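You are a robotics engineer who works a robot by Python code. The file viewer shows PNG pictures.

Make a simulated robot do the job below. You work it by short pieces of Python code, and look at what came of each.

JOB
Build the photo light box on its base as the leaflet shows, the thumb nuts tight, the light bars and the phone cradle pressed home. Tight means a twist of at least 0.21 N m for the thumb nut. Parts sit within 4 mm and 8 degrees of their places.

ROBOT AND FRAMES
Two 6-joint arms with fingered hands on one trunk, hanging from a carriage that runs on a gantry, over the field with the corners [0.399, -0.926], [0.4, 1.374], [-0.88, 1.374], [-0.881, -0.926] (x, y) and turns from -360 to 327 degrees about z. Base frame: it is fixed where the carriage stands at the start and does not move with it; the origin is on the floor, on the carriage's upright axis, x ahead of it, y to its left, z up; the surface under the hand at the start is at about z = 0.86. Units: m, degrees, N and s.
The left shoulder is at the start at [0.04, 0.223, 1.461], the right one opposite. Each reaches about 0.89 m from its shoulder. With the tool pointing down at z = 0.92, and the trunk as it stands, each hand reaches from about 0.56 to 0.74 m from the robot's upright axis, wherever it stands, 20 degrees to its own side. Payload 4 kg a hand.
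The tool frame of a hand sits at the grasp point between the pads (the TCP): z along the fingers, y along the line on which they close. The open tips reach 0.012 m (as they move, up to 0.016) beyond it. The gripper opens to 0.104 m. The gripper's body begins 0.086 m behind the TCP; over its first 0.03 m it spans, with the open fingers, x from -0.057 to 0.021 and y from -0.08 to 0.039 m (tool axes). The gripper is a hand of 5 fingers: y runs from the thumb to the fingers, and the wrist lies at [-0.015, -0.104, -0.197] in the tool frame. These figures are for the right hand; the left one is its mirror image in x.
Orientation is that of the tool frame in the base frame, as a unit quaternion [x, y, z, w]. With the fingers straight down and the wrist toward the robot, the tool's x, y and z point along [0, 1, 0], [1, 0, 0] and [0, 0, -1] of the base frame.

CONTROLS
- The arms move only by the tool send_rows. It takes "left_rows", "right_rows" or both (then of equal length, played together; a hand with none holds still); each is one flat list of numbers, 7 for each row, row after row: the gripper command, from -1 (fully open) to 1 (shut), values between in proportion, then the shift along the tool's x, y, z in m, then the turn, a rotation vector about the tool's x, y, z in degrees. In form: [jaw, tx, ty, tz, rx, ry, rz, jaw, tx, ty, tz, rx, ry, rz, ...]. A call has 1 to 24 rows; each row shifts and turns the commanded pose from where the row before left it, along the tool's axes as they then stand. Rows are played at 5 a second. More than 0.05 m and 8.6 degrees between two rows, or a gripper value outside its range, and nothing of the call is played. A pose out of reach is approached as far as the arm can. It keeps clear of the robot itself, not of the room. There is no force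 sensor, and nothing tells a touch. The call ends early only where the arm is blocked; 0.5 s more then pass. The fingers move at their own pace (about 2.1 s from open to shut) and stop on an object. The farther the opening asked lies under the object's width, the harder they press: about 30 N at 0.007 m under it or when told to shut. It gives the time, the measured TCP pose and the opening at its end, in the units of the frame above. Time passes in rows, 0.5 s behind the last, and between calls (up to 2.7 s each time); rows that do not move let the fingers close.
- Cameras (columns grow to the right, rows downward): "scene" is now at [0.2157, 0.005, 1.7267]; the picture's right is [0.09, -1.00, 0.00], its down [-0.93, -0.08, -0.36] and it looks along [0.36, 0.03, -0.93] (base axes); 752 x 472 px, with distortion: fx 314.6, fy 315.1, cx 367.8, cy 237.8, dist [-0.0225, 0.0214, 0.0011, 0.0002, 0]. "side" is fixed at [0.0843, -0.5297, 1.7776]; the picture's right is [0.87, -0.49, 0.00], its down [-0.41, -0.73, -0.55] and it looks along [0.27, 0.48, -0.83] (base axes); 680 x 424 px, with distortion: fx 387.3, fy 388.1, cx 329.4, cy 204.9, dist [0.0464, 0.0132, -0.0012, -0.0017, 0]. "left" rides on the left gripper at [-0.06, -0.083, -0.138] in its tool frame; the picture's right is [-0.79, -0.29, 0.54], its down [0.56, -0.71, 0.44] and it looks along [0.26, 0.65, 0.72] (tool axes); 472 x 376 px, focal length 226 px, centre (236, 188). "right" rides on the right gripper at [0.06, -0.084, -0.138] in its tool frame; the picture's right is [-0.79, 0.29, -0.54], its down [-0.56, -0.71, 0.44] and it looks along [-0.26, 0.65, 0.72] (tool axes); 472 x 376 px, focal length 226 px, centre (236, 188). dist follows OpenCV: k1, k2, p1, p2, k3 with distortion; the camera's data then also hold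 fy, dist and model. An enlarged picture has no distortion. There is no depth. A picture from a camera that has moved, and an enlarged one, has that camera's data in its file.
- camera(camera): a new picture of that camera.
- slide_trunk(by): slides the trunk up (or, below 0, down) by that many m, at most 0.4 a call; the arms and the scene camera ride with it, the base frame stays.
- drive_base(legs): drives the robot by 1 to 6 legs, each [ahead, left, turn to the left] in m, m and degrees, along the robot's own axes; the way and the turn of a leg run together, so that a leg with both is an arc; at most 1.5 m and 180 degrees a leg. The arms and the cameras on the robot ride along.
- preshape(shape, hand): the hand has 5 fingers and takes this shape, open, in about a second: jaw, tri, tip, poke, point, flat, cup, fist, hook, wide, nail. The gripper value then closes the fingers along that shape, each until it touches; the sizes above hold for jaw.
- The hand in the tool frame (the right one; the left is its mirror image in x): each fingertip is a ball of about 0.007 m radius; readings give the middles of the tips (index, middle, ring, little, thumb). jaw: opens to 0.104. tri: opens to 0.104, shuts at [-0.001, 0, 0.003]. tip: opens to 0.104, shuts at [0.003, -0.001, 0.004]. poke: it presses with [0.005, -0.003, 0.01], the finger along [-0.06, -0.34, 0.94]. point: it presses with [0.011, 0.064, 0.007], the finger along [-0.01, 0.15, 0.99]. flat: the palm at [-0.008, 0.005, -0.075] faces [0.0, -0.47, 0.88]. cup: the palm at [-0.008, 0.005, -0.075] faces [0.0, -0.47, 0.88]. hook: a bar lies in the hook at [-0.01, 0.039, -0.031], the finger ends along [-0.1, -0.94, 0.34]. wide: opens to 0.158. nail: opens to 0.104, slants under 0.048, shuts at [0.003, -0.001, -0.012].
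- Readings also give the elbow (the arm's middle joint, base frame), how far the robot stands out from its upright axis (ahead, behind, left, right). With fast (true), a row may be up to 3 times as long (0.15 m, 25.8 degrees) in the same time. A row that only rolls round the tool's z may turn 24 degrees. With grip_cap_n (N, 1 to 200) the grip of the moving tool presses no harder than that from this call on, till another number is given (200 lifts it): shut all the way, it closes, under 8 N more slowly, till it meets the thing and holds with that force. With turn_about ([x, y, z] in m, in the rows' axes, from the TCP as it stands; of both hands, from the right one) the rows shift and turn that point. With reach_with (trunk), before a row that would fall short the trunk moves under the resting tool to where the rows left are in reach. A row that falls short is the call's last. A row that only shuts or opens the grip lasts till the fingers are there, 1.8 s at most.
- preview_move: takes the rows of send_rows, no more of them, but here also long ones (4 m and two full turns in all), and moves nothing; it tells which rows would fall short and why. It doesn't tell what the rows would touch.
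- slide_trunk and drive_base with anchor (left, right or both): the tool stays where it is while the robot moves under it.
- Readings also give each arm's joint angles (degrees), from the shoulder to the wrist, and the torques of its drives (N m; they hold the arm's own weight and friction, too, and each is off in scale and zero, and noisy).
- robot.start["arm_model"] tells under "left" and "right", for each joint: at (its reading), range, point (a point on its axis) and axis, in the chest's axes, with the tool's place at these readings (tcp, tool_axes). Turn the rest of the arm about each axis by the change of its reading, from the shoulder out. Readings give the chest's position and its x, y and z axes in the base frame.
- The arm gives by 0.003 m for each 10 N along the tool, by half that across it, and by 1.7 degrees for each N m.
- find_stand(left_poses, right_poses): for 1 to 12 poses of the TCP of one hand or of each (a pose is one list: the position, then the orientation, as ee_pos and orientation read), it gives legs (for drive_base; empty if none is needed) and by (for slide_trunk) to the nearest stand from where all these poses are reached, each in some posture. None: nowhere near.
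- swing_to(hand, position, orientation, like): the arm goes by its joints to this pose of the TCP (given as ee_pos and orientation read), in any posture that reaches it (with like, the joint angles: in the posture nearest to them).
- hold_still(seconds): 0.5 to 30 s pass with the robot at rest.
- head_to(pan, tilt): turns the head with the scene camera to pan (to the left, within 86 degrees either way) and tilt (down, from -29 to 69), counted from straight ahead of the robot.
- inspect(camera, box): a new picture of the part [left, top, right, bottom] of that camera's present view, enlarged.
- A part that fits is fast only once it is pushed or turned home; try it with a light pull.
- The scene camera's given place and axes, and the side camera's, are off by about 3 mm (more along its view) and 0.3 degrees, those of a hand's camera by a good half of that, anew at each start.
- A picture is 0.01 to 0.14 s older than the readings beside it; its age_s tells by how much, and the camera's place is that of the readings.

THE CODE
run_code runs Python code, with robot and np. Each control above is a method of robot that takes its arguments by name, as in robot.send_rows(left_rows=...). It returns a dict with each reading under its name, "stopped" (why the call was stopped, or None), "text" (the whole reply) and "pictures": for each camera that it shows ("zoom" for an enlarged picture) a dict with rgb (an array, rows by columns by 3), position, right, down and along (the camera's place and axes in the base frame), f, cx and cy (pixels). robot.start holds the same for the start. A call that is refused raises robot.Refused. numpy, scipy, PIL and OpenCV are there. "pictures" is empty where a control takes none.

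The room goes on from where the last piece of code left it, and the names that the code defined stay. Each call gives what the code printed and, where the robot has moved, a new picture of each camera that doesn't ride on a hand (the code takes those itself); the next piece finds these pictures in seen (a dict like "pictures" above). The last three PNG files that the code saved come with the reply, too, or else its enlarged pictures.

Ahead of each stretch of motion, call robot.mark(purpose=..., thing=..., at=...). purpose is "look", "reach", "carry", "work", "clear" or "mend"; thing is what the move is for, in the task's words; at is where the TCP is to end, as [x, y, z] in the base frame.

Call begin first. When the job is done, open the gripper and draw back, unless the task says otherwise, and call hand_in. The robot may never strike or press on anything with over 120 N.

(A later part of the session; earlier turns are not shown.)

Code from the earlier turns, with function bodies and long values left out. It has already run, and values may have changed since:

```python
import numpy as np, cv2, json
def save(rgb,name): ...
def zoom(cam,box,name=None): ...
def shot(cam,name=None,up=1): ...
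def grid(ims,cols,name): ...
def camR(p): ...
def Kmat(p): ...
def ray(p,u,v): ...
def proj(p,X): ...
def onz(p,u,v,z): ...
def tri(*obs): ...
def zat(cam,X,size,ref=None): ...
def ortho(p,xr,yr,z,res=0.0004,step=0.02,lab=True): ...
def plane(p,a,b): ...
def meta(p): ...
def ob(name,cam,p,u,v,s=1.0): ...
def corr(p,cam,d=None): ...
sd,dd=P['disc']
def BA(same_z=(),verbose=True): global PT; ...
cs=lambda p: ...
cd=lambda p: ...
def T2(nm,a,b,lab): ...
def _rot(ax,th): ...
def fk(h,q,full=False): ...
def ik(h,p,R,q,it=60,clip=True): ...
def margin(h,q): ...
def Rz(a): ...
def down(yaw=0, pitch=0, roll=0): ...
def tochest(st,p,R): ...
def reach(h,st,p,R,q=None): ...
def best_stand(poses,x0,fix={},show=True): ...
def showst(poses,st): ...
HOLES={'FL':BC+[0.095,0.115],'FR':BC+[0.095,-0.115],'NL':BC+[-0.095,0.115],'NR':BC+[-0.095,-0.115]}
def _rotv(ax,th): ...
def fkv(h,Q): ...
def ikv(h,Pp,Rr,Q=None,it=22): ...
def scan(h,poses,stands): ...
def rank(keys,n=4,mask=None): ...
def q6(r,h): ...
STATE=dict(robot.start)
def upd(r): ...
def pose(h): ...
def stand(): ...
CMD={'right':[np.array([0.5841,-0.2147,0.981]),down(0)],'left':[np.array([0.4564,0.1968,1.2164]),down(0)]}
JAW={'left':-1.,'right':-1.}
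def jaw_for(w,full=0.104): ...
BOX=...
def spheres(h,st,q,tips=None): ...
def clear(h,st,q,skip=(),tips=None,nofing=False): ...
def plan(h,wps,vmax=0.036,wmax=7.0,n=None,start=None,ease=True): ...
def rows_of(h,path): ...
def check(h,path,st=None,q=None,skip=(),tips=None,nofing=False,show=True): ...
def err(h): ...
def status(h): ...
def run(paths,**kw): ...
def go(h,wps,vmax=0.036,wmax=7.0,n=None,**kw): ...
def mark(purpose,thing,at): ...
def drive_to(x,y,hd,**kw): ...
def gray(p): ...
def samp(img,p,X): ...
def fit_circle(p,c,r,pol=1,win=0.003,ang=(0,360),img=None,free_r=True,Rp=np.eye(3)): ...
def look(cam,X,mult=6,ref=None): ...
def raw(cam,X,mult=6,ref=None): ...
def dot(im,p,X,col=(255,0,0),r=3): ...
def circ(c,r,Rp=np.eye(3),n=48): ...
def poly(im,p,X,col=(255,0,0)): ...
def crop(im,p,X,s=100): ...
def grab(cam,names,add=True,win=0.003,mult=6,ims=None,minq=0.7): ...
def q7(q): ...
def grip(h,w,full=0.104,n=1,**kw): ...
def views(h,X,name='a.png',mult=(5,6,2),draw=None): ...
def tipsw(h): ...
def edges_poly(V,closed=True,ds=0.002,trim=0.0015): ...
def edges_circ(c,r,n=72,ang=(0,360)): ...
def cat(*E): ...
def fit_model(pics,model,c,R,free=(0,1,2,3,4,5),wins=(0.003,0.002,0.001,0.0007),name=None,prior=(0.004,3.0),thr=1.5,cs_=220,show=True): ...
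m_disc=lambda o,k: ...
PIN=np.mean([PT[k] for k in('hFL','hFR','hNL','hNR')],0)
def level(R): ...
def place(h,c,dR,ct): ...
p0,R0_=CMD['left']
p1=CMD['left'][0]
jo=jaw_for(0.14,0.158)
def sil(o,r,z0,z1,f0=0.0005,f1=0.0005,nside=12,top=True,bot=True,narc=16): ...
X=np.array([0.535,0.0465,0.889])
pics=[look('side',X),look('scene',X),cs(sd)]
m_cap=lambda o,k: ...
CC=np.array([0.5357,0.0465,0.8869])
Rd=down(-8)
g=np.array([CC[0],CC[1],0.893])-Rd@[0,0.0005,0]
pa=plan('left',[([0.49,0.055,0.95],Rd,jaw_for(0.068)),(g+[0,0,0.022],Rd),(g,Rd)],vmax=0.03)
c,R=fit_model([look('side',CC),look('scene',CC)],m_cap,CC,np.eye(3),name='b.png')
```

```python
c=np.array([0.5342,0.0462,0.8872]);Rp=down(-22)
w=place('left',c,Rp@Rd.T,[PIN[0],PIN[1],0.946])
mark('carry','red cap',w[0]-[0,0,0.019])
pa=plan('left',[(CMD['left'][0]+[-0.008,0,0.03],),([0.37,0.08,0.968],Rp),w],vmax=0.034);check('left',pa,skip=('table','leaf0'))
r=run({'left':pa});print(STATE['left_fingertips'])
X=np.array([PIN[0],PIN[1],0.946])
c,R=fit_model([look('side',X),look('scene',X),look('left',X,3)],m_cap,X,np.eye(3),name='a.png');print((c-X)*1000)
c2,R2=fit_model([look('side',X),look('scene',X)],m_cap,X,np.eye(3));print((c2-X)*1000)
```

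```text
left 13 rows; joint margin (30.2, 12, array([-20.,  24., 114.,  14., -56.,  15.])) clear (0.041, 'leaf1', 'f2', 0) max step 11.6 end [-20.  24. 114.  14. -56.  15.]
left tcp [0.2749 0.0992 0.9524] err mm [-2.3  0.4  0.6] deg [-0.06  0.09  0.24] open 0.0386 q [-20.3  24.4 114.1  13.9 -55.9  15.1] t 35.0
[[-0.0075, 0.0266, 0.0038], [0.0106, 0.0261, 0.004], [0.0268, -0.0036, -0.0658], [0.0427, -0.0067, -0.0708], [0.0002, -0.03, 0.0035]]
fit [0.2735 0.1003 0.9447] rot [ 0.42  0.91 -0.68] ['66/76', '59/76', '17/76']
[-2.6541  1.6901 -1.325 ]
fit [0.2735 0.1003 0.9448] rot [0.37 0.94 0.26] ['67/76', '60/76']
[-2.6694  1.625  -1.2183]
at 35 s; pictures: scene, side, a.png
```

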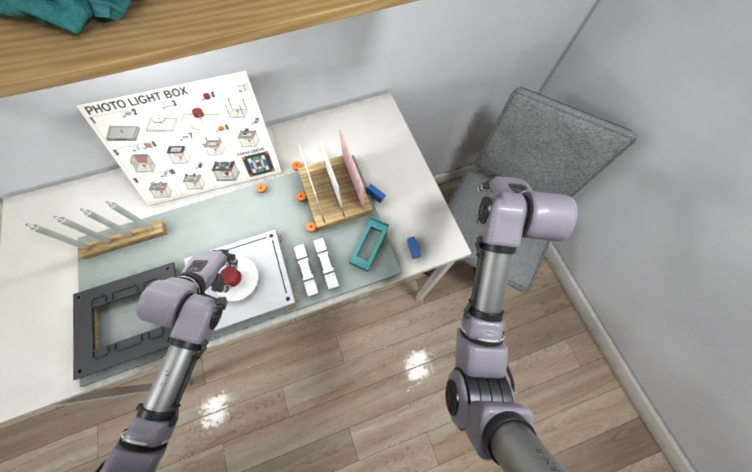

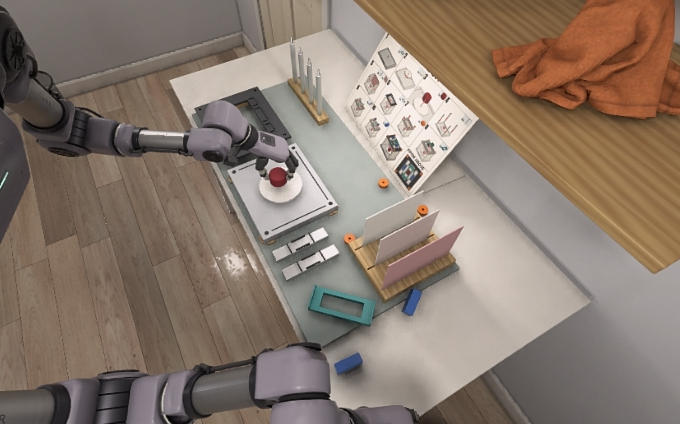

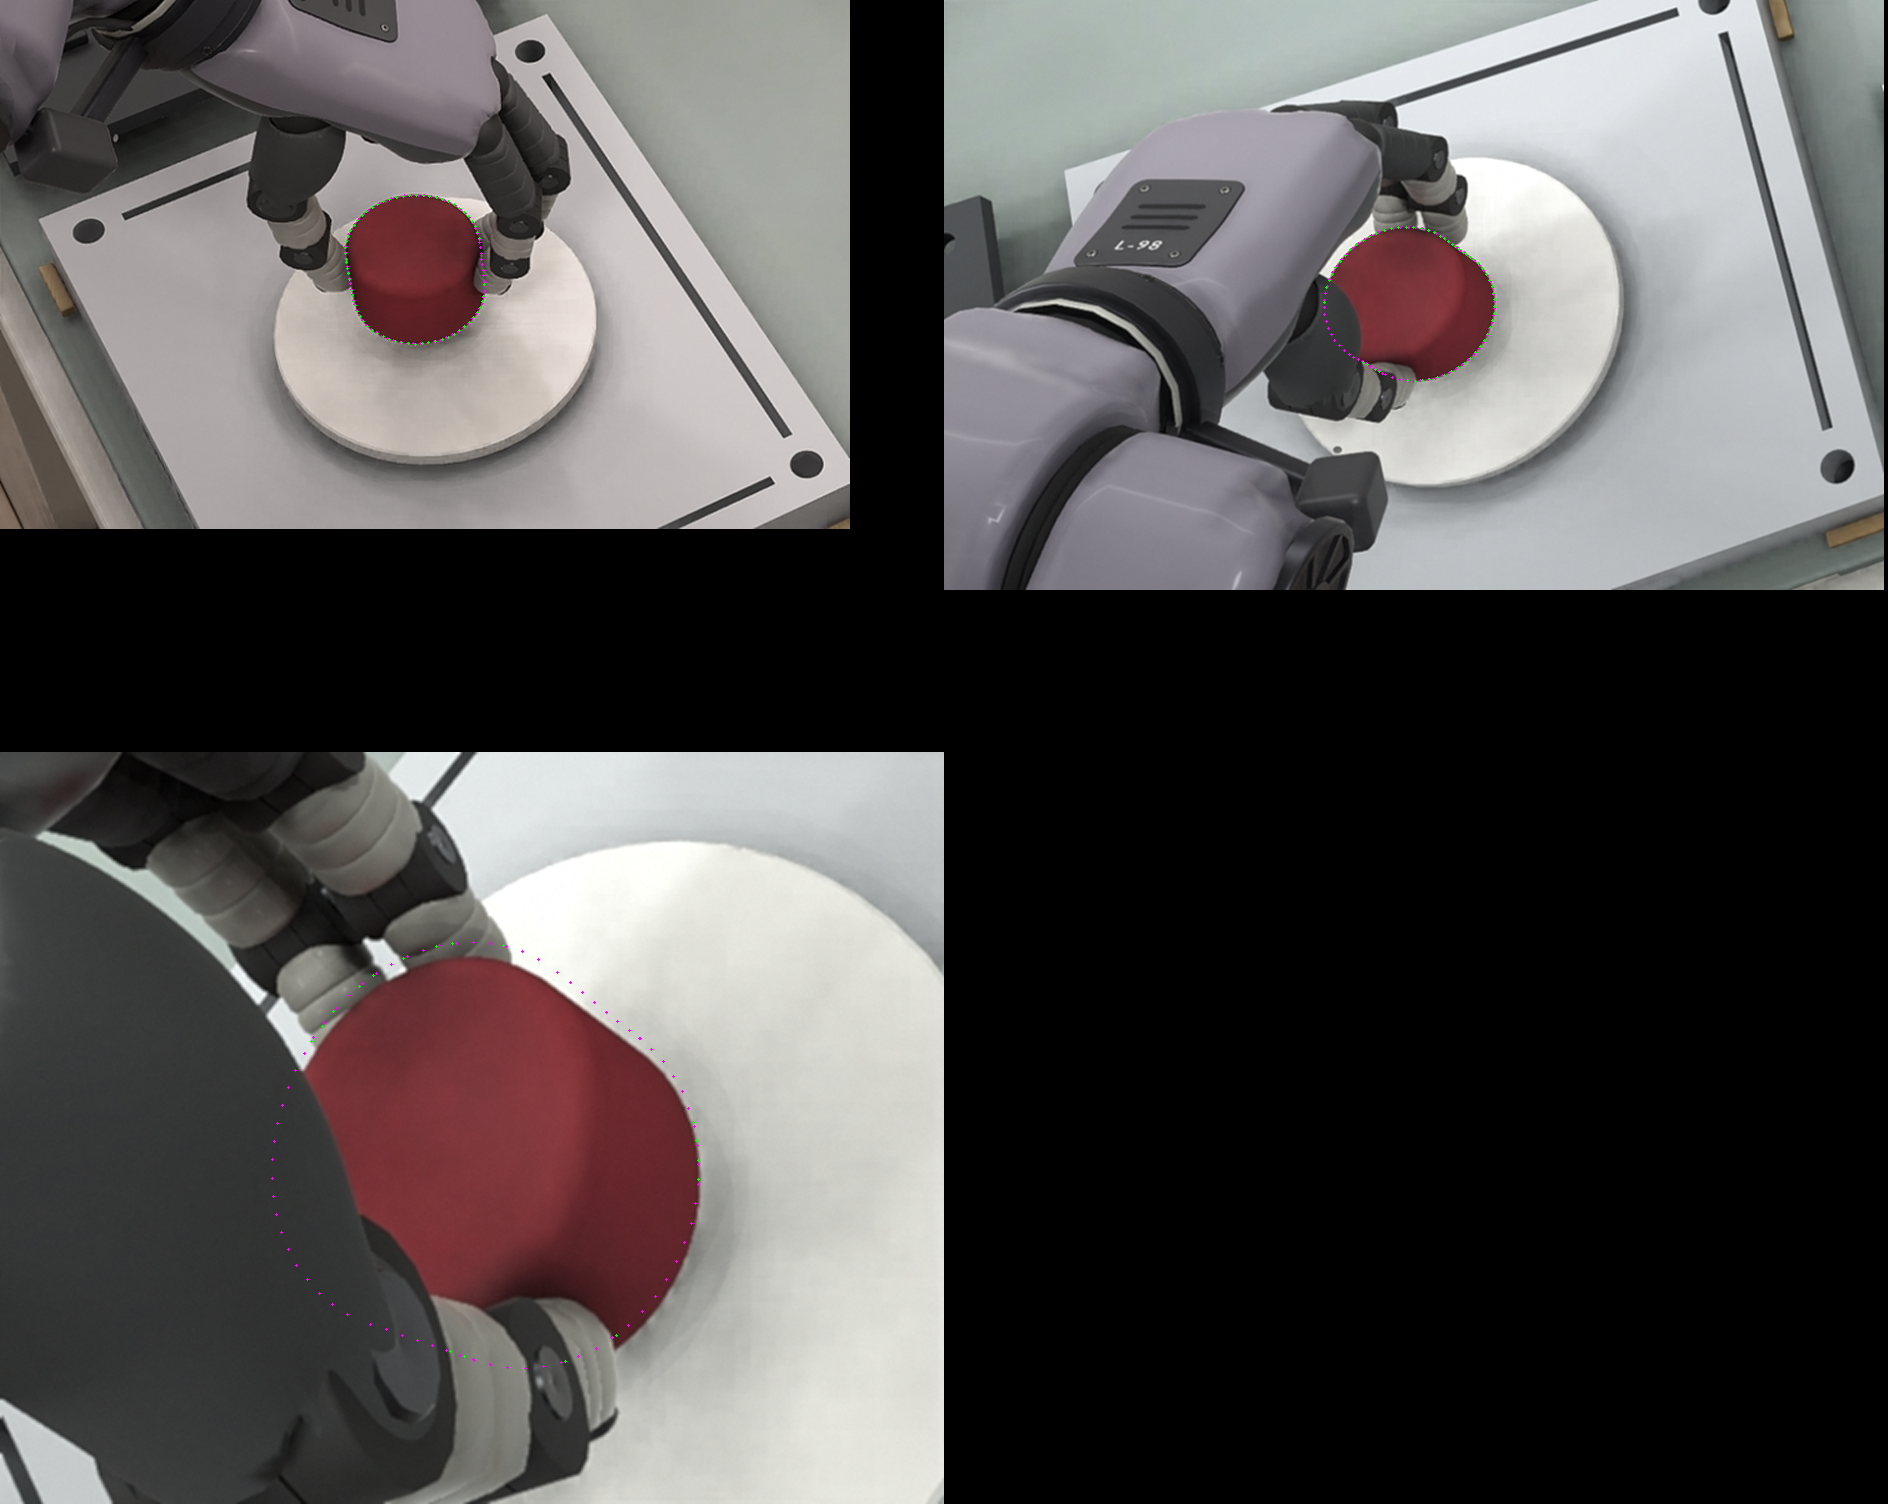

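```python
BZ=0.899;BCt=np.array([PIN[0],PIN[1],BZ])
def rect(x0,x1,y0,y1,z=0): return [[x0,y0,z],[x1,y0,z],[x1,y1,z],[x0,y1,z]]
def m_base_parts(holes=('FL','FR','NL','NR'),slots=('L','R','B'),outer=True):
    E=[]
    if outer:E.append(edges_poly(rect(-0.11,0.11,-0.13,0.13),ds=0.005))
    for k in holes:E.append(edges_circ([0.095*(1 if k[0]=='F' else -1),0.115*(1 if k[1]=='L' else -1),0],0.00605,24))
    w=0.0019;l=0.0805;lb=0.1005
    if 'L' in slots:E.append(edges_poly(rect(-l,l,0.115-w,0.115+w),ds=0.005))
    if 'R' in slots:E.append(edges_poly(rect(-l,l,-0.115-w,-0.115+w),ds=0.005))
    if 'B' in slots:E.append(edges_poly(rect(0.095-w,0.095+w,-lb,lb),ds=0.005))
    return cat(*E)
MB=m_base_parts()
def tiles(cam,pts,mult):
    ref=shot(cam);H,W=ref['rgb'].shape[:2];out=[];done=[]
    for X in pts:
        q_=corr(ref,cam);u,v=proj(q_,X)[0]
        if (np.array(X)-q_['position'])@q_['along']<0.03 or not(5<u<W-5 and 5<v<H-5):continue
        if any(abs(u-a)<W/mult*0.35 and abs(v-b)<H/mult*0.35 for a,b in done):continue
        done.append((u,v));out.append(look(cam,X,mult,ref))
    return out
BP=[BCt+[a,b,0] for a in(0.095,-0.095,0) for b in(0.115,-0.115,0) if a or b]
for cam,m in(('side',6),('scene',6),('left',2.5)):
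    T=tiles(cam,BP,m);print(cam,len(T),[t['age_s'] for t in T][:1])
    cb,Rb=fit_model(T,lambda o,k:MB,BCt,np.eye(3),free=(0,1,2,3,4,5) if cam=='left' else(0,1,5),wins=(0.0016,0.001,0.0007),prior=(0.001,0.15),name='b.png' if cam=='left' else None);print((cb-BCt)*1000)
c,R=fit_model([look('side',X),look('scene',X)],m_cap,X,np.eye(3));print((c-X)*1000)
c3,R3=fit_model([look('left',X,3)],m_cap,c,R,free=(0,1),name='a.png');print((c3-X)*1000)
```

```text
side 6 [0.105]
fit [0.2761 0.0987 0.899 ] rot [ 0.    0.   -0.04] ['161/508', '204/508', '215/508', '98/508', '152/508', '182/508']
[-0.0286  0.0559  0.    ]
scene 6 [0.103]
fit [0.276  0.0987 0.899 ] rot [ 0.    0.   -0.04] ['88/508', '184/508', '31/508', '128/508', '51/508', '248/508']
[-0.1467  0.0877  0.    ]
left 6 [0.103]
fit [0.276  0.098  0.9001] rot [-0.22  0.27 -0.09] ['57/508', '43/508', '28/508', '14/508', '68/508', '42/508']
[-0.1782 -0.6786  1.1178]
fit [0.2735 0.1003 0.9447] rot [0.36 0.73 0.43] ['67/76', '59/76']
[-2.6522  1.6498 -1.2721]
fit [0.272  0.1017 0.9447] rot [0.36 0.73 0.43] ['48/76']
[-4.1042  3.1035 -1.2721]
at 35 s; pictures: a.png
```

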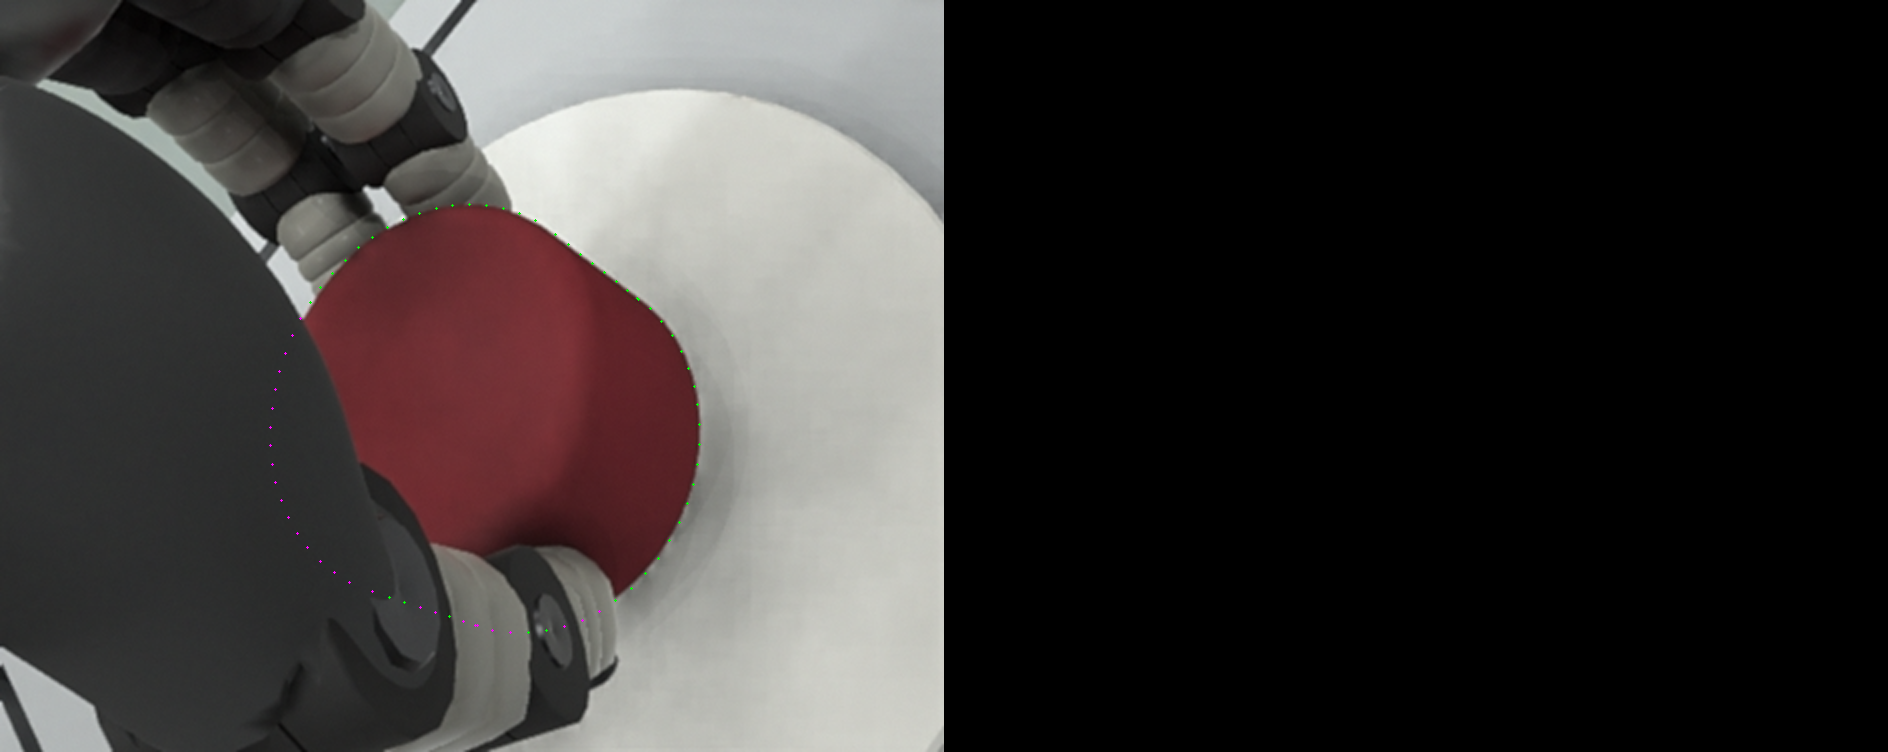

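```python
w=place('left',c,np.eye(3),[PIN[0],PIN[1],0.9415])
r=go('left',[w],n=2)
X=np.array([PIN[0],PIN[1],0.9415])
c,R=fit_model([look('side',X),look('scene',X)],m_cap,X,np.eye(3));print((c-X)*1000)
if np.linalg.norm((c-X)[:2])<0.0012:
    w=place('left',c,np.eye(3),[PIN[0],PIN[1],0.9272-0.001])
    w0=(np.r_[w[0][:2],CMD['left'][0][2]-0.002],w[1])
    r=go('left',[w0,w],n=5)
    X=np.array([PIN[0],PIN[1],0.9272])
    c,R=fit_model([look('side',X),look('scene',X)],m_cap,X,np.eye(3),name='a.png');print((c-X)*1000)
```

```text
left tcp [0.2789 0.0989 0.9489] err mm [-1.   1.8  0.3] deg [-0.06  0.09  0.08] open 0.0386 q [-19.5  24.  113.1  14.  -55.8  14.4] t 35.9
fit [0.2769 0.0989 0.9422] rot [-0.1   0.79 -0.73] ['69/76', '56/76']
[0.7428 0.2806 0.6687]
left tcp [0.2799 0.0973 0.9337] err mm [0.8 0.5 1.1] deg [-0.06  0.09  0.08] open 0.0388 q [-19.   22.4 110.4  13.5 -53.8  12.9] t 37.3
fit [0.2766 0.0982 0.9275] rot [0.06 0.09 0.22] ['72/76', '55/76']
[ 0.4858 -0.4032  0.2912]
at 37 s; pictures: scene, side, a.png
```

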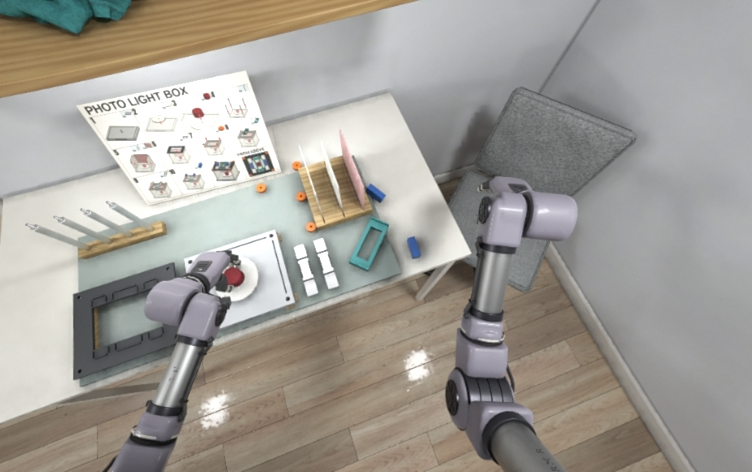

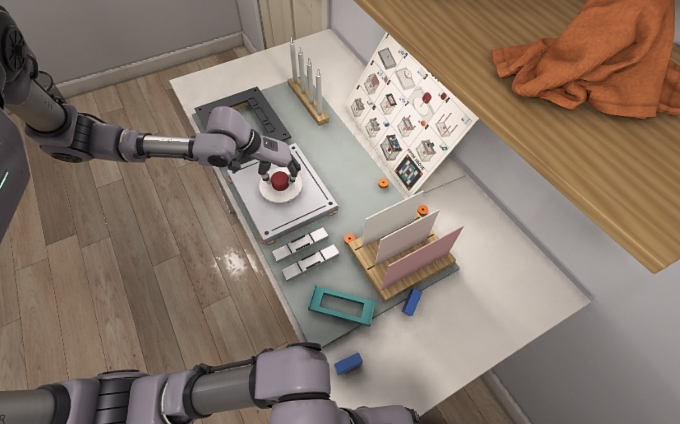

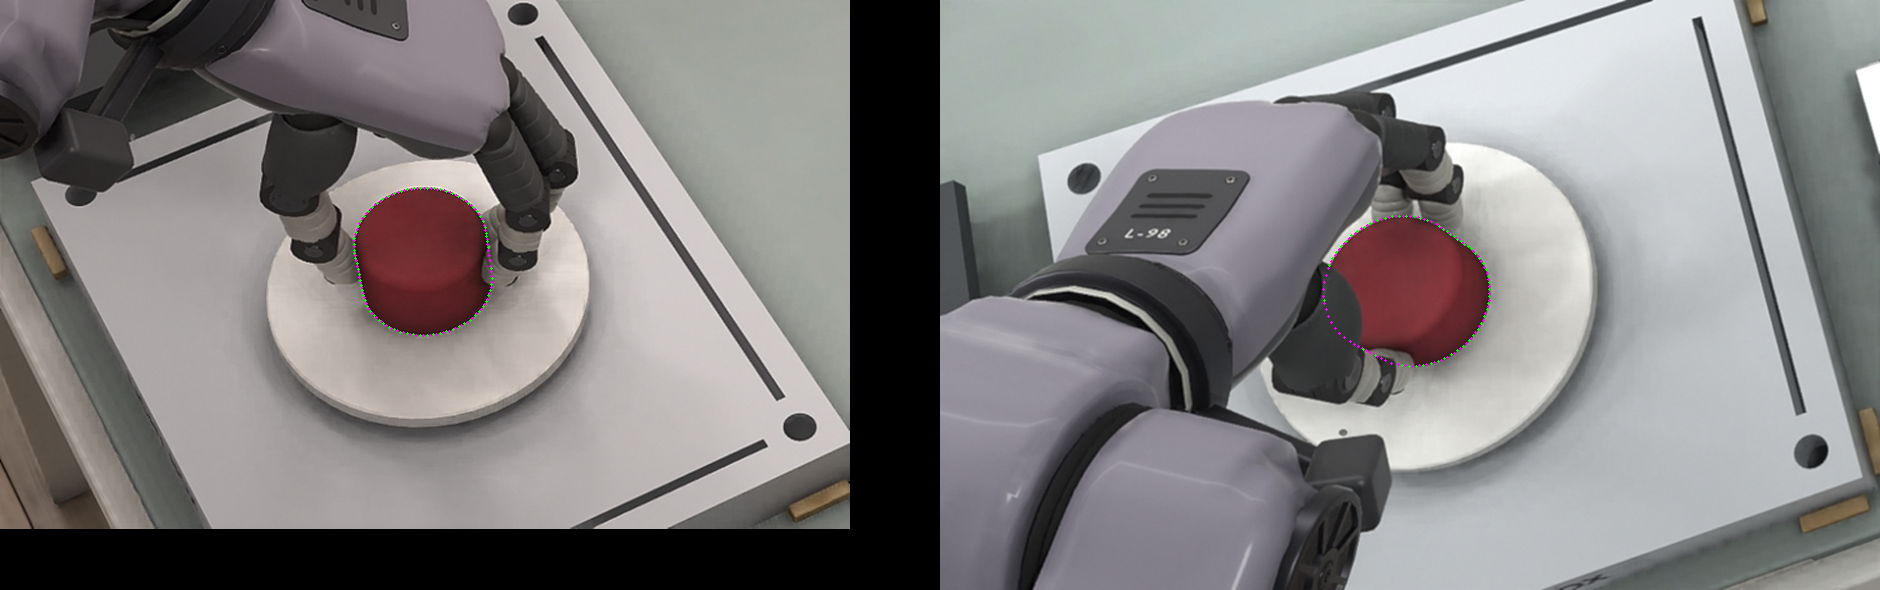

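```python
HP={k:np.array([*PT['h'+k][:2],BZ]) for k in HOLES}
yaws=np.arange(-120,46,15)
for st in([-0.228,-0.083,-24.6,1.545],[-0.228,-0.083,-24.6,1.50],[-0.26,0.0,-24.6,1.545],[-0.27,0.02,-24.6,1.50]):
    print(st,yaws)
    for k,v in [('p%d'%i,PT['sh%d'%i]) for i in range(4)]+list(HP.items()):
        m=np.minimum(scan('left',[([v[0],v[1],1.034],down(y)) for y in yaws],[st])[:,0],scan('left',[([v[0],v[1],1.075],down(y)) for y in yaws],[st])[:,0])
        print('  ',k,m.round().astype(int))
```

```text
[-0.228, -0.083, -24.6, 1.545] [-120 -105  -90  -75  -60  -45  -30  -15    0   15   30   45]
   p0 [-91 -86 -77 -66 -49 -25  -4  33  40  41  38  33]
   p1 [ -95 -102  -97  -87  -73  -54  -33  -11   26   31   30   24]
   p2 [-119 -111 -112 -110  -98  -82  -60  -40  -19   -9   -2   -4]
   p3 [-144 -138 -129 -125 -123 -110  -92  -65  -51  -34  -27  -27]
   FL [ 9 20 34 47 50 41 39 41 41 41 40 31]
   FR [ 9 17 26 33 39 35 31 27 22 19 16 15]
   NL [ 29  -4 -53 -67 -22 -23 -14 -23   3  15  16  18]
   NR [  8  19  19  16  14  14  13   5  -5 -19 -27 -30]
[-0.228, -0.083, -24.6, 1.5] [-120 -105  -90  -75  -60  -45  -30  -15    0   15   30   45]
   p0 [-74 -65 -63 -53 -33 -10  35  46  47  50  49  44]
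   p1 [-94 -88 -78 -67 -59 -38 -14  31  41  44  43  38]
   p2 [-113 -111 -104  -92  -81  -69  -47  -23   18   30   30   26]
   p3 [-134 -135 -129 -120 -107  -97  -81  -58  -35  -19  -12  -10]
   FL [ 7 19 34 48 46 34 33 35 34 34 34 24]
   FR [ 4 13 21 28 33 36 32 27 22 18 16 14]
   NL [-15 -26 -45 -91 -98 -70 -72 -70 -39 -19   8  10]
   NR [  6  16  12   9   8   7   8   2 -19 -36 -45 -46]
[-0.26, 0.0, -24.6, 1.545] [-120 -105  -90  -75  -60  -45  -30  -15    0   15   30   45]
   p0 [-83 -76 -65 -56 -40 -19  -2  30  35  34  29  20]
   p1 [-98 -91 -82 -67 -59 -38 -16   6  26  28  24  14]
   p2 [-115 -109 -101  -90  -69  -62  -38  -18  -10    8    6  -43]
   p3 [-135 -129 -121 -112  -99  -76  -66  -42  -25  -16  -16  -21]
   FL [ 9 18 29 40 49 49 46 45 45 42 37 30]
   FR [16 21 27 30 28 25 21 17 14 12 10 10]
   NL [28 30 26 22 20 18 17 16 17 18 21 25]
   NR [  3  11  18  18  13   6  -3 -25 -41 -51 -55 -54]
[-0.27, 0.02, -24.6, 1.5] [-120 -105  -90  -75  -60  -45  -30  -15    0   15   30   45]
   p0 [-75 -68 -58 -40 -28  -6  31  40  43  42  37  29]
   p1 [-88 -82 -73 -60 -46 -24  -2  32  38  38  35  27]
   p2 [-105  -99  -90  -80  -64  -48  -23   -6   26   30   27   19]
   p3 [-123 -117 -110 -101  -88  -68  -51  -27  -12   -2    7   -7]
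   FL [ 5 14 25 35 44 45 42 41 41 36 30 24]
   FR [12 17 23 29 26 23 19 15 12 10  8  8]
   NL [ 27  25  21  -6 -10  13  11  10  10  13  16  20]
   NR [-10   4  11  14   8   1 -24 -48 -65 -74 -76 -73]
at 37 s; pictures: none, as the robot has not moved
```

```python
p0,R0_=CMD['left'];jo=jaw_for(0.066)
mark('work','red cap',p0-[0,0,0.002])
r=run({'left':[(p0-[0,0,0.0015],R0_,JAW['left']),(p0-[0,0,0.003],R0_,JAW['left']),(p0-[0,0,0.003],R0_,JAW['left']),(p0,R0_,JAW['left']),(p0,R0_,jo)]})
def slide(by,**kw):
    r=upd(robot.slide_trunk(by=by,**kw))
    for h in CMD:
        if kw.get('anchor') not in(h,'both'):CMD[h][0]=CMD[h][0]+[0,0,by]
        status(h)
    print('stand',stand(),STATE['trunk travel left (down, up)']);return r
mark('clear','red cap',p0+[0,0,0.07])
r=slide(0.07)
BOX['cap']=([0.252,0.074,0.9],[0.3,0.123,0.943]);BOX['disc']=([0.216,0.039,0.9],[0.336,0.159,0.913])
X=np.array([PIN[0],PIN[1],0.9272])
c,R=fit_model([look('side',X),look('scene',X)],m_cap,X,np.eye(3));print((c-X)*1000)
# post model: origin at the upper shoulder
PL=0.146
def m_post(o,k,tip=False):
    E=[sil(o,0.008,-PL,0,0.0005,0.0008,nside=50,narc=8),sil(o,0.003,0.004,0.018,0.0005,0.0015,nside=8,bot=False,top=False)]
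    return cat(*E)
POST={}
pics=[look('side',[0.511,0.39,0.98],4.5),look('scene',[0.511,0.39,0.98],5)]
for i in range(4): POST[i]=fit_model(pics,m_post,PT['sh%d'%i],np.eye(3),free=(0,1,2,3,4),name='a.png',wins=(0.002,0.001,0.0007))
```

```text
left tcp [0.2797 0.0982 0.9321] err mm [ 0.6  1.4 -0.5] deg [-0.06  0.09  0.08] open 0.0671 q [-18.9  22.5 110.2  13.7 -53.7  12.9] t 39.6
right tcp [ 0.1736 -0.5275  1.1532] err mm [-1.  -2.1 -1.8] deg [ 0.    0.   -0.01] open 0.1038 q [ 17.1  -6.8 105.2  -6.4 -85.2  -1.8] t 41.0
left tcp [0.2802 0.0978 1.0022] err mm [ 1.1  1.  -0.4] deg [-0.06  0.09  0.24] open 0.0674 q [-18.9  22.4 110.3  13.6 -53.7  12.9] t 41.0
stand [ -0.2282  -0.0827 -24.6019   1.5319] [-0.784, 0.016]
fit [0.2766 0.0991 0.9267] rot [0.1  0.13 0.54] ['76/76', '76/76']
[ 0.4447  0.4778 -0.4884]
fit [0.5115 0.3069 1.0444] rot [0.1  0.03 0.  ] ['113/132', '112/132']
fit [0.5116 0.365  1.0444] rot [0.16 0.01 0.  ] ['117/132', '111/132']
fit [0.5117 0.423  1.0443] rot [ 0.22 -0.04  0.  ] ['116/132', '108/132']
fit [0.5119 0.4813 1.0438] rot [ 0.14  0.04 -0.  ] ['104/132', '112/132']
at 41 s; pictures: scene, side, a.png
```

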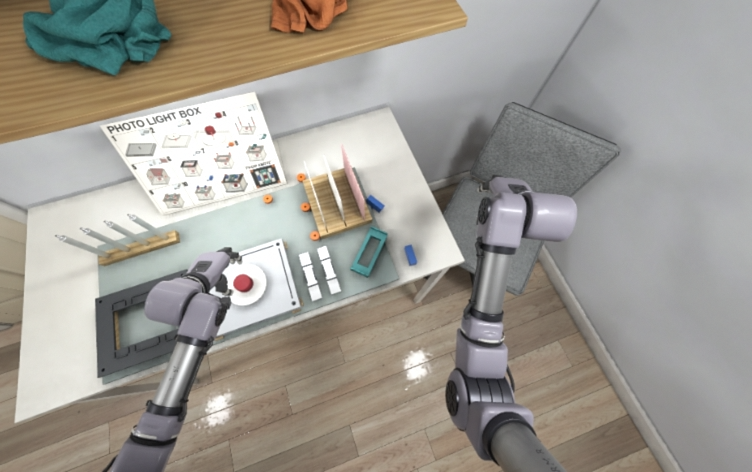

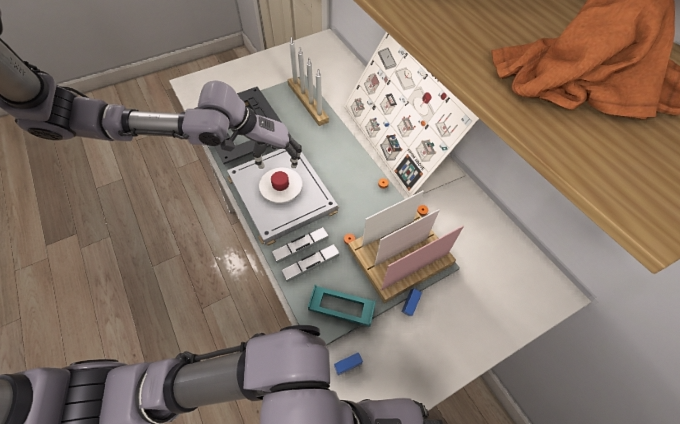

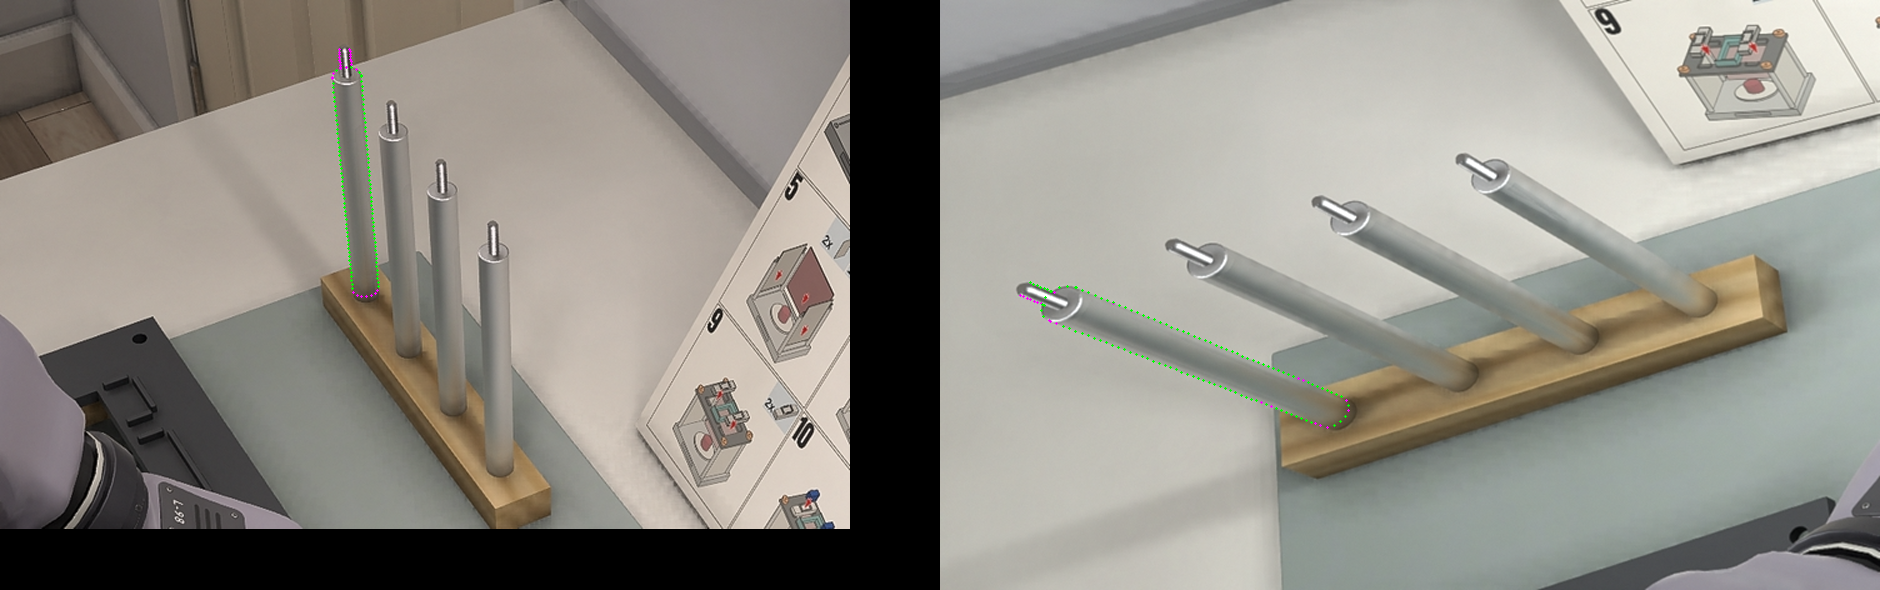

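```python
PL=0.150
def m_post(o,k):
    return cat(sil(o,0.008,-PL,0,0.0005,0.0008,nside=60,narc=8),sil(o,0.0027,0.004,0.017,0.0005,0.0015,nside=6,bot=False,top=False))
def pick_post(i,yaw,via=()):
    Rg=down(yaw);s=POST[i][0];g=np.array([s[0],s[1],1.032])-Rg@[0.0012,0.0005,0]
    mark('reach','post',g)
    jo=jaw_for(0.042)
    pa=plan('left',list(via)+[(g+Rg@[-0.004,0,-0.047],Rg,jo),(g,Rg,jo)],vmax=0.034)
    tips=np.array([[-0.008,0.028,0.004],[0.01,0.028,0.004],[0.026,-0.005,-0.06],[0.042,-0.008,-0.066],[0,-0.028,0.003]])
    check('left',pa,tips=tips,skip=('p%d'%i,))
    return pa
pa=pick_post(0,15,[([0.44,0.23,1.075],down(5),jaw_for(0.045))])
r=run({'left':pa});print(STATE['left_fingertips'])
X=POST[0][0]
def dr(i,c):dot(i,c,tipsw('left'));dot(i,c,X-[0,0,0.016],(0,255,0))
views('left',X,mult=(6,6,3),draw=dr)
```

```text
left 15 rows; joint margin (33.9, 0, array([-18.,  23., 110.,  14., -54.,  14.])) clear (0.025, 'p1', 'f3', 14) max step 8.9 end [ 20.  37.  56.  19. -47.  27.]
left tcp [0.5122 0.3086 1.0335] err mm [0.8 3.  1.5] deg [-0.02  0.16 -0.05] open 0.0422 q [ 19.8  37.1  55.6  19.4 -47.5  26.5] t 44.5
[[-0.0081, 0.0277, 0.0035], [0.01, 0.0285, 0.0035], [0.0261, -0.0072, -0.0551], [0.0416, -0.0098, -0.0619], [0.0, -0.029, 0.0028]]
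at 44 s; pictures: scene, side, a.png
```

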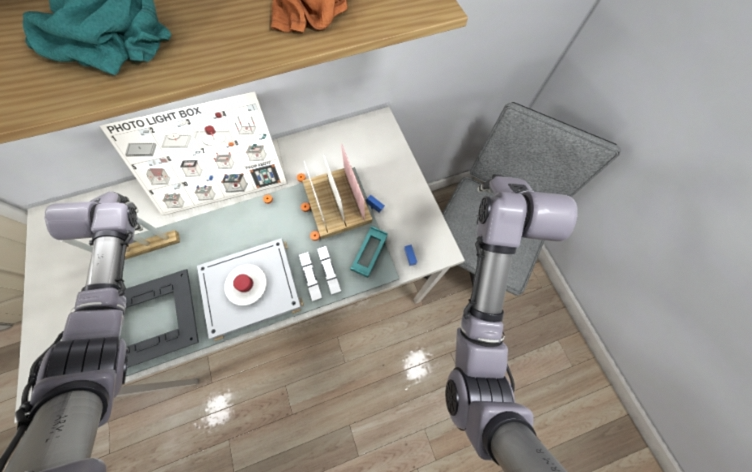

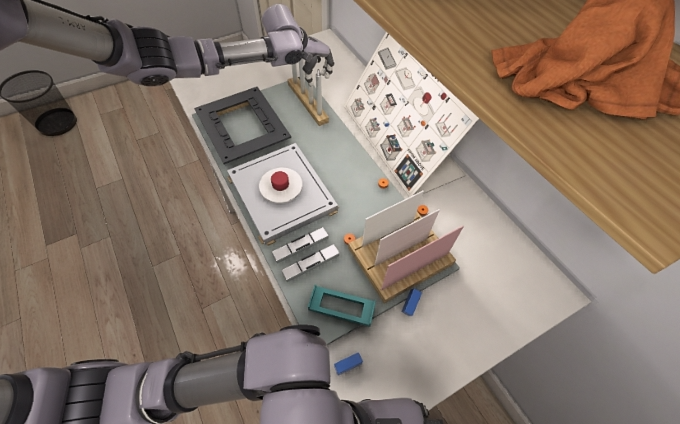

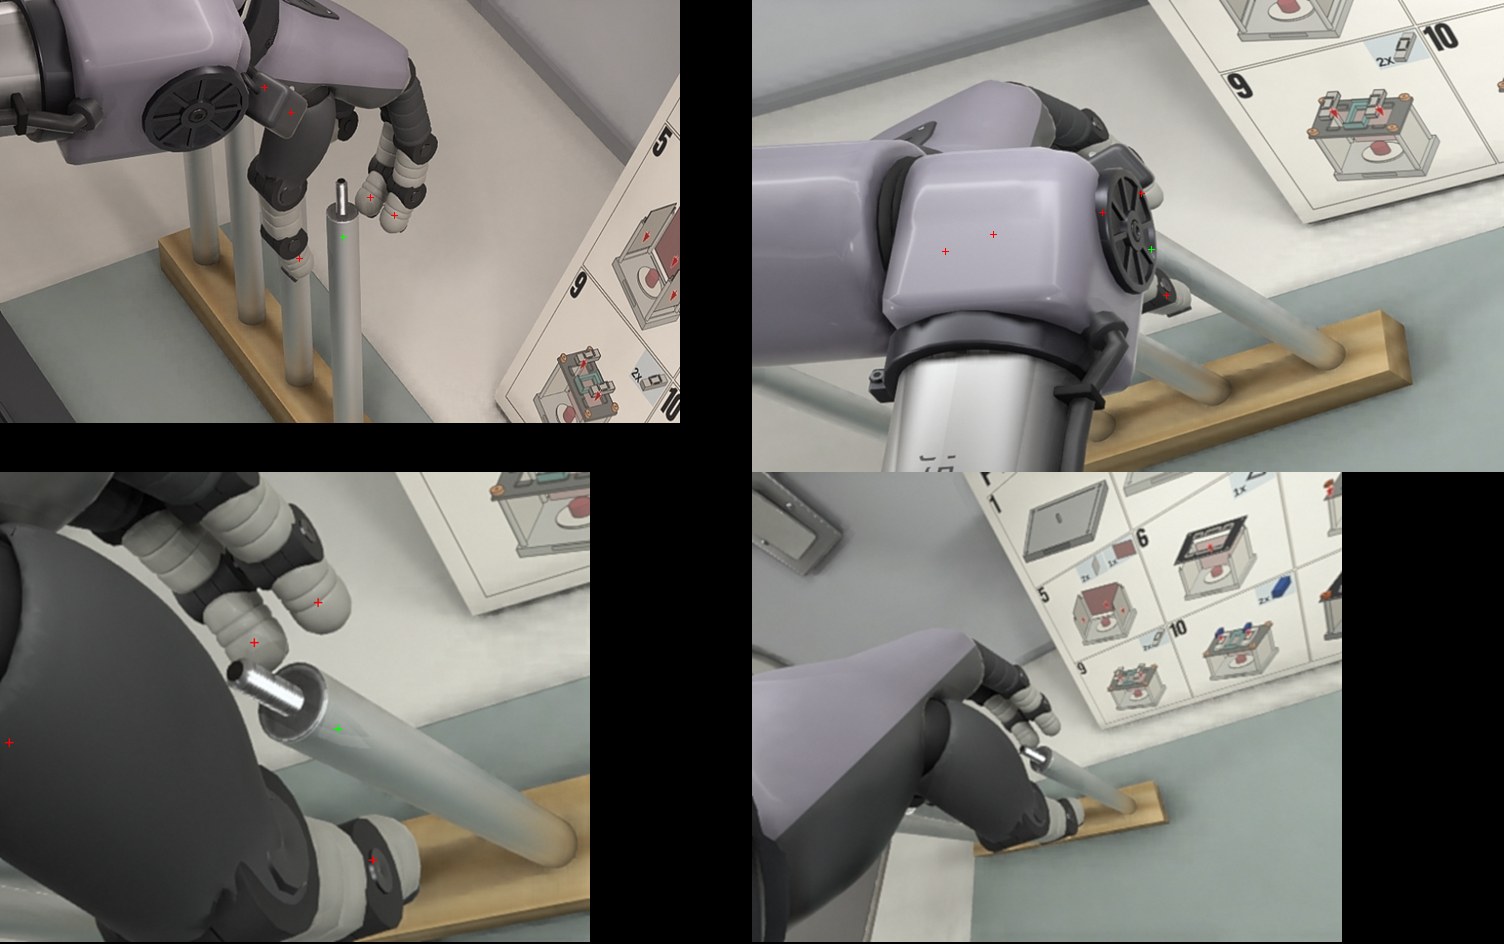

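```python
def intool(h,X):
    p,R=pose(h);return R.T@(np.array(X)-p)
pics=[look('left',X-[0,0,0.02],4),look('left',X-[0,0,0.11],4)]
c,R=fit_model(pics,m_post,X,np.eye(3),free=(0,1,2),name='a.png',prior=(0.002,1));print((c-X)*1000,intool('left',c)*1000)
m,qq=reach('left',stand(),*CMD['left'],q6(STATE,'left'));print(qq,q6(STATE,'left'))
p_,R_=fk('left',q6(STATE,'left'));s=stand();print(Rz(s[2])@p_+s[[0,1,3]]-CMD['left'][0])
```

```text
fit [0.513  0.3078 1.0441] rot [0. 0. 0.] ['132/148', '121/148']
[ 1.5005  0.9249 -0.3913] [ -0.9654   0.5683 -10.5565]
[ 19.6059  36.7977  55.693   18.8173 -47.2534  26.8935] [ 19.8  37.1  55.6  19.4 -47.5  26.5]
[0.0006 0.0019 0.002 ]
at 44 s; pictures: a.png
```

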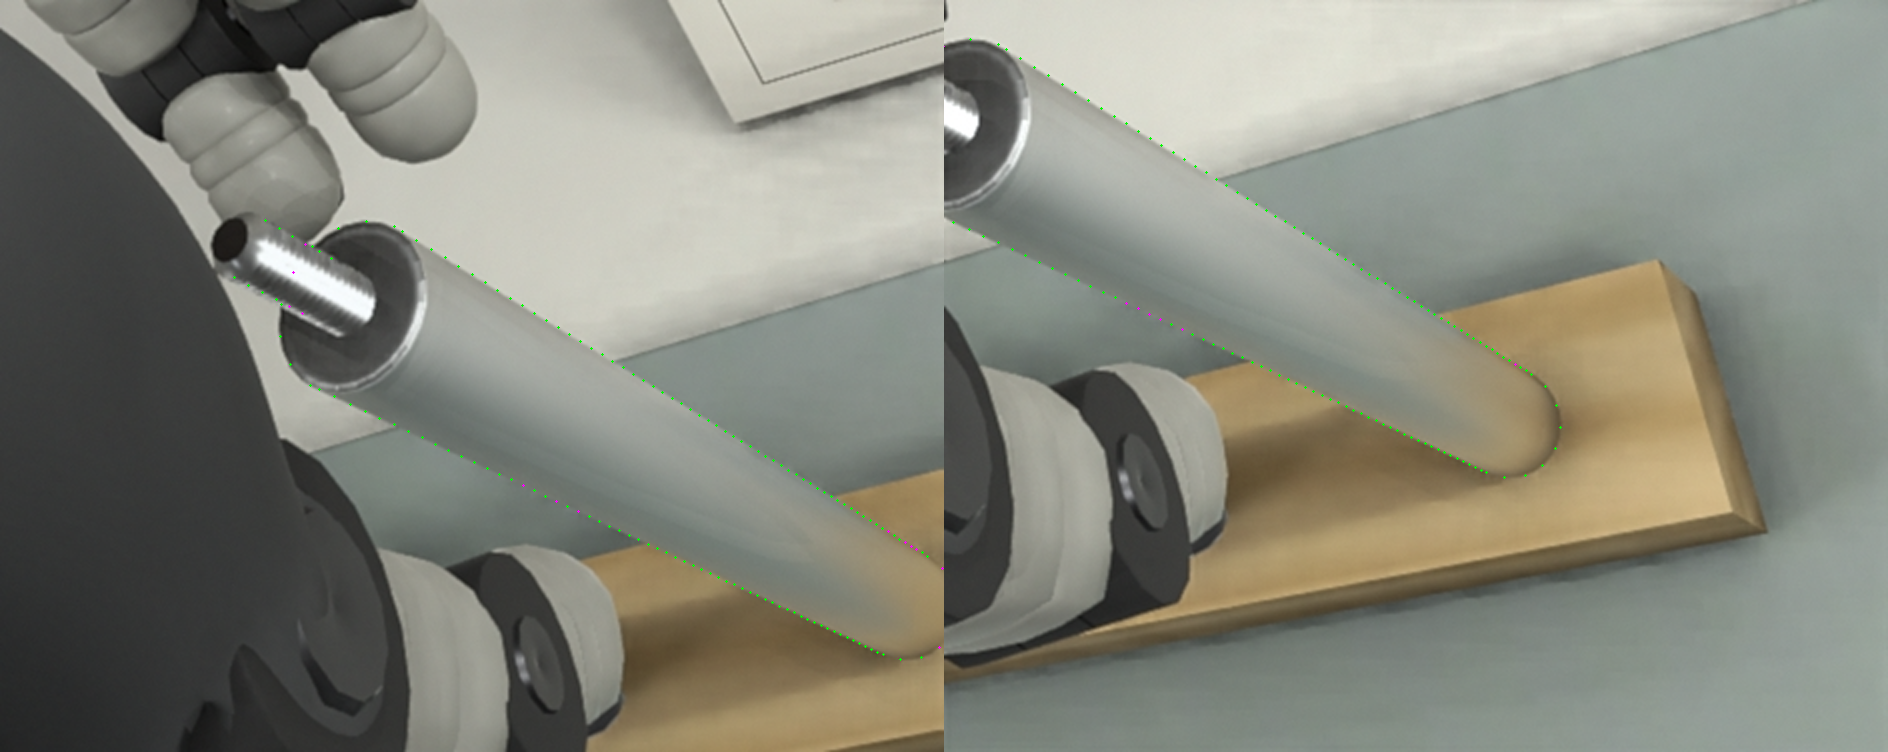

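```python
p0,R0_=CMD['left'];p1=p0+R0_@[-0.002,0,0]
r=run({'left':[(p1,R0_,jaw_for(0.03)),(p1,R0_,jaw_for(0.003))]+[(p1,R0_,jaw_for(0.003))]*2},grip_cap_n=30);print(STATE['left_fingertips'])
pics=[look('left',X-[0,0,0.02],4),look('left',X-[0,0,0.11],4),look('side',X-[0,0,0.07]),look('scene',X-[0,0,0.07])]
c,R=fit_model(pics[2:],m_post,X,np.eye(3),free=(0,1,2,3,4),prior=(0.002,1));print((c-X)*1000)
views('left',X,mult=(6,6,3))
```

```text
left tcp [0.5123 0.3063 1.0328] err mm [0.4 2.6 0.8] deg [ 0.    0.   -0.05] open 0.0074 q [ 19.9  36.9  55.5  18.9 -47.5  26.6] t 46.8
[[-0.006, 0.0035, 0.0024], [0.0102, 0.0132, 0.0046], [0.0257, -0.0072, -0.0612], [0.0424, -0.011, -0.0663], [0.0014, -0.0106, 0.0024]]
fit [0.5114 0.3122 1.0432] rot [-1.75 -0.02 -0.  ] ['114/148', '110/148']
[-0.17    5.317  -1.2271]
at 47 s; pictures: scene, side, a.png
```

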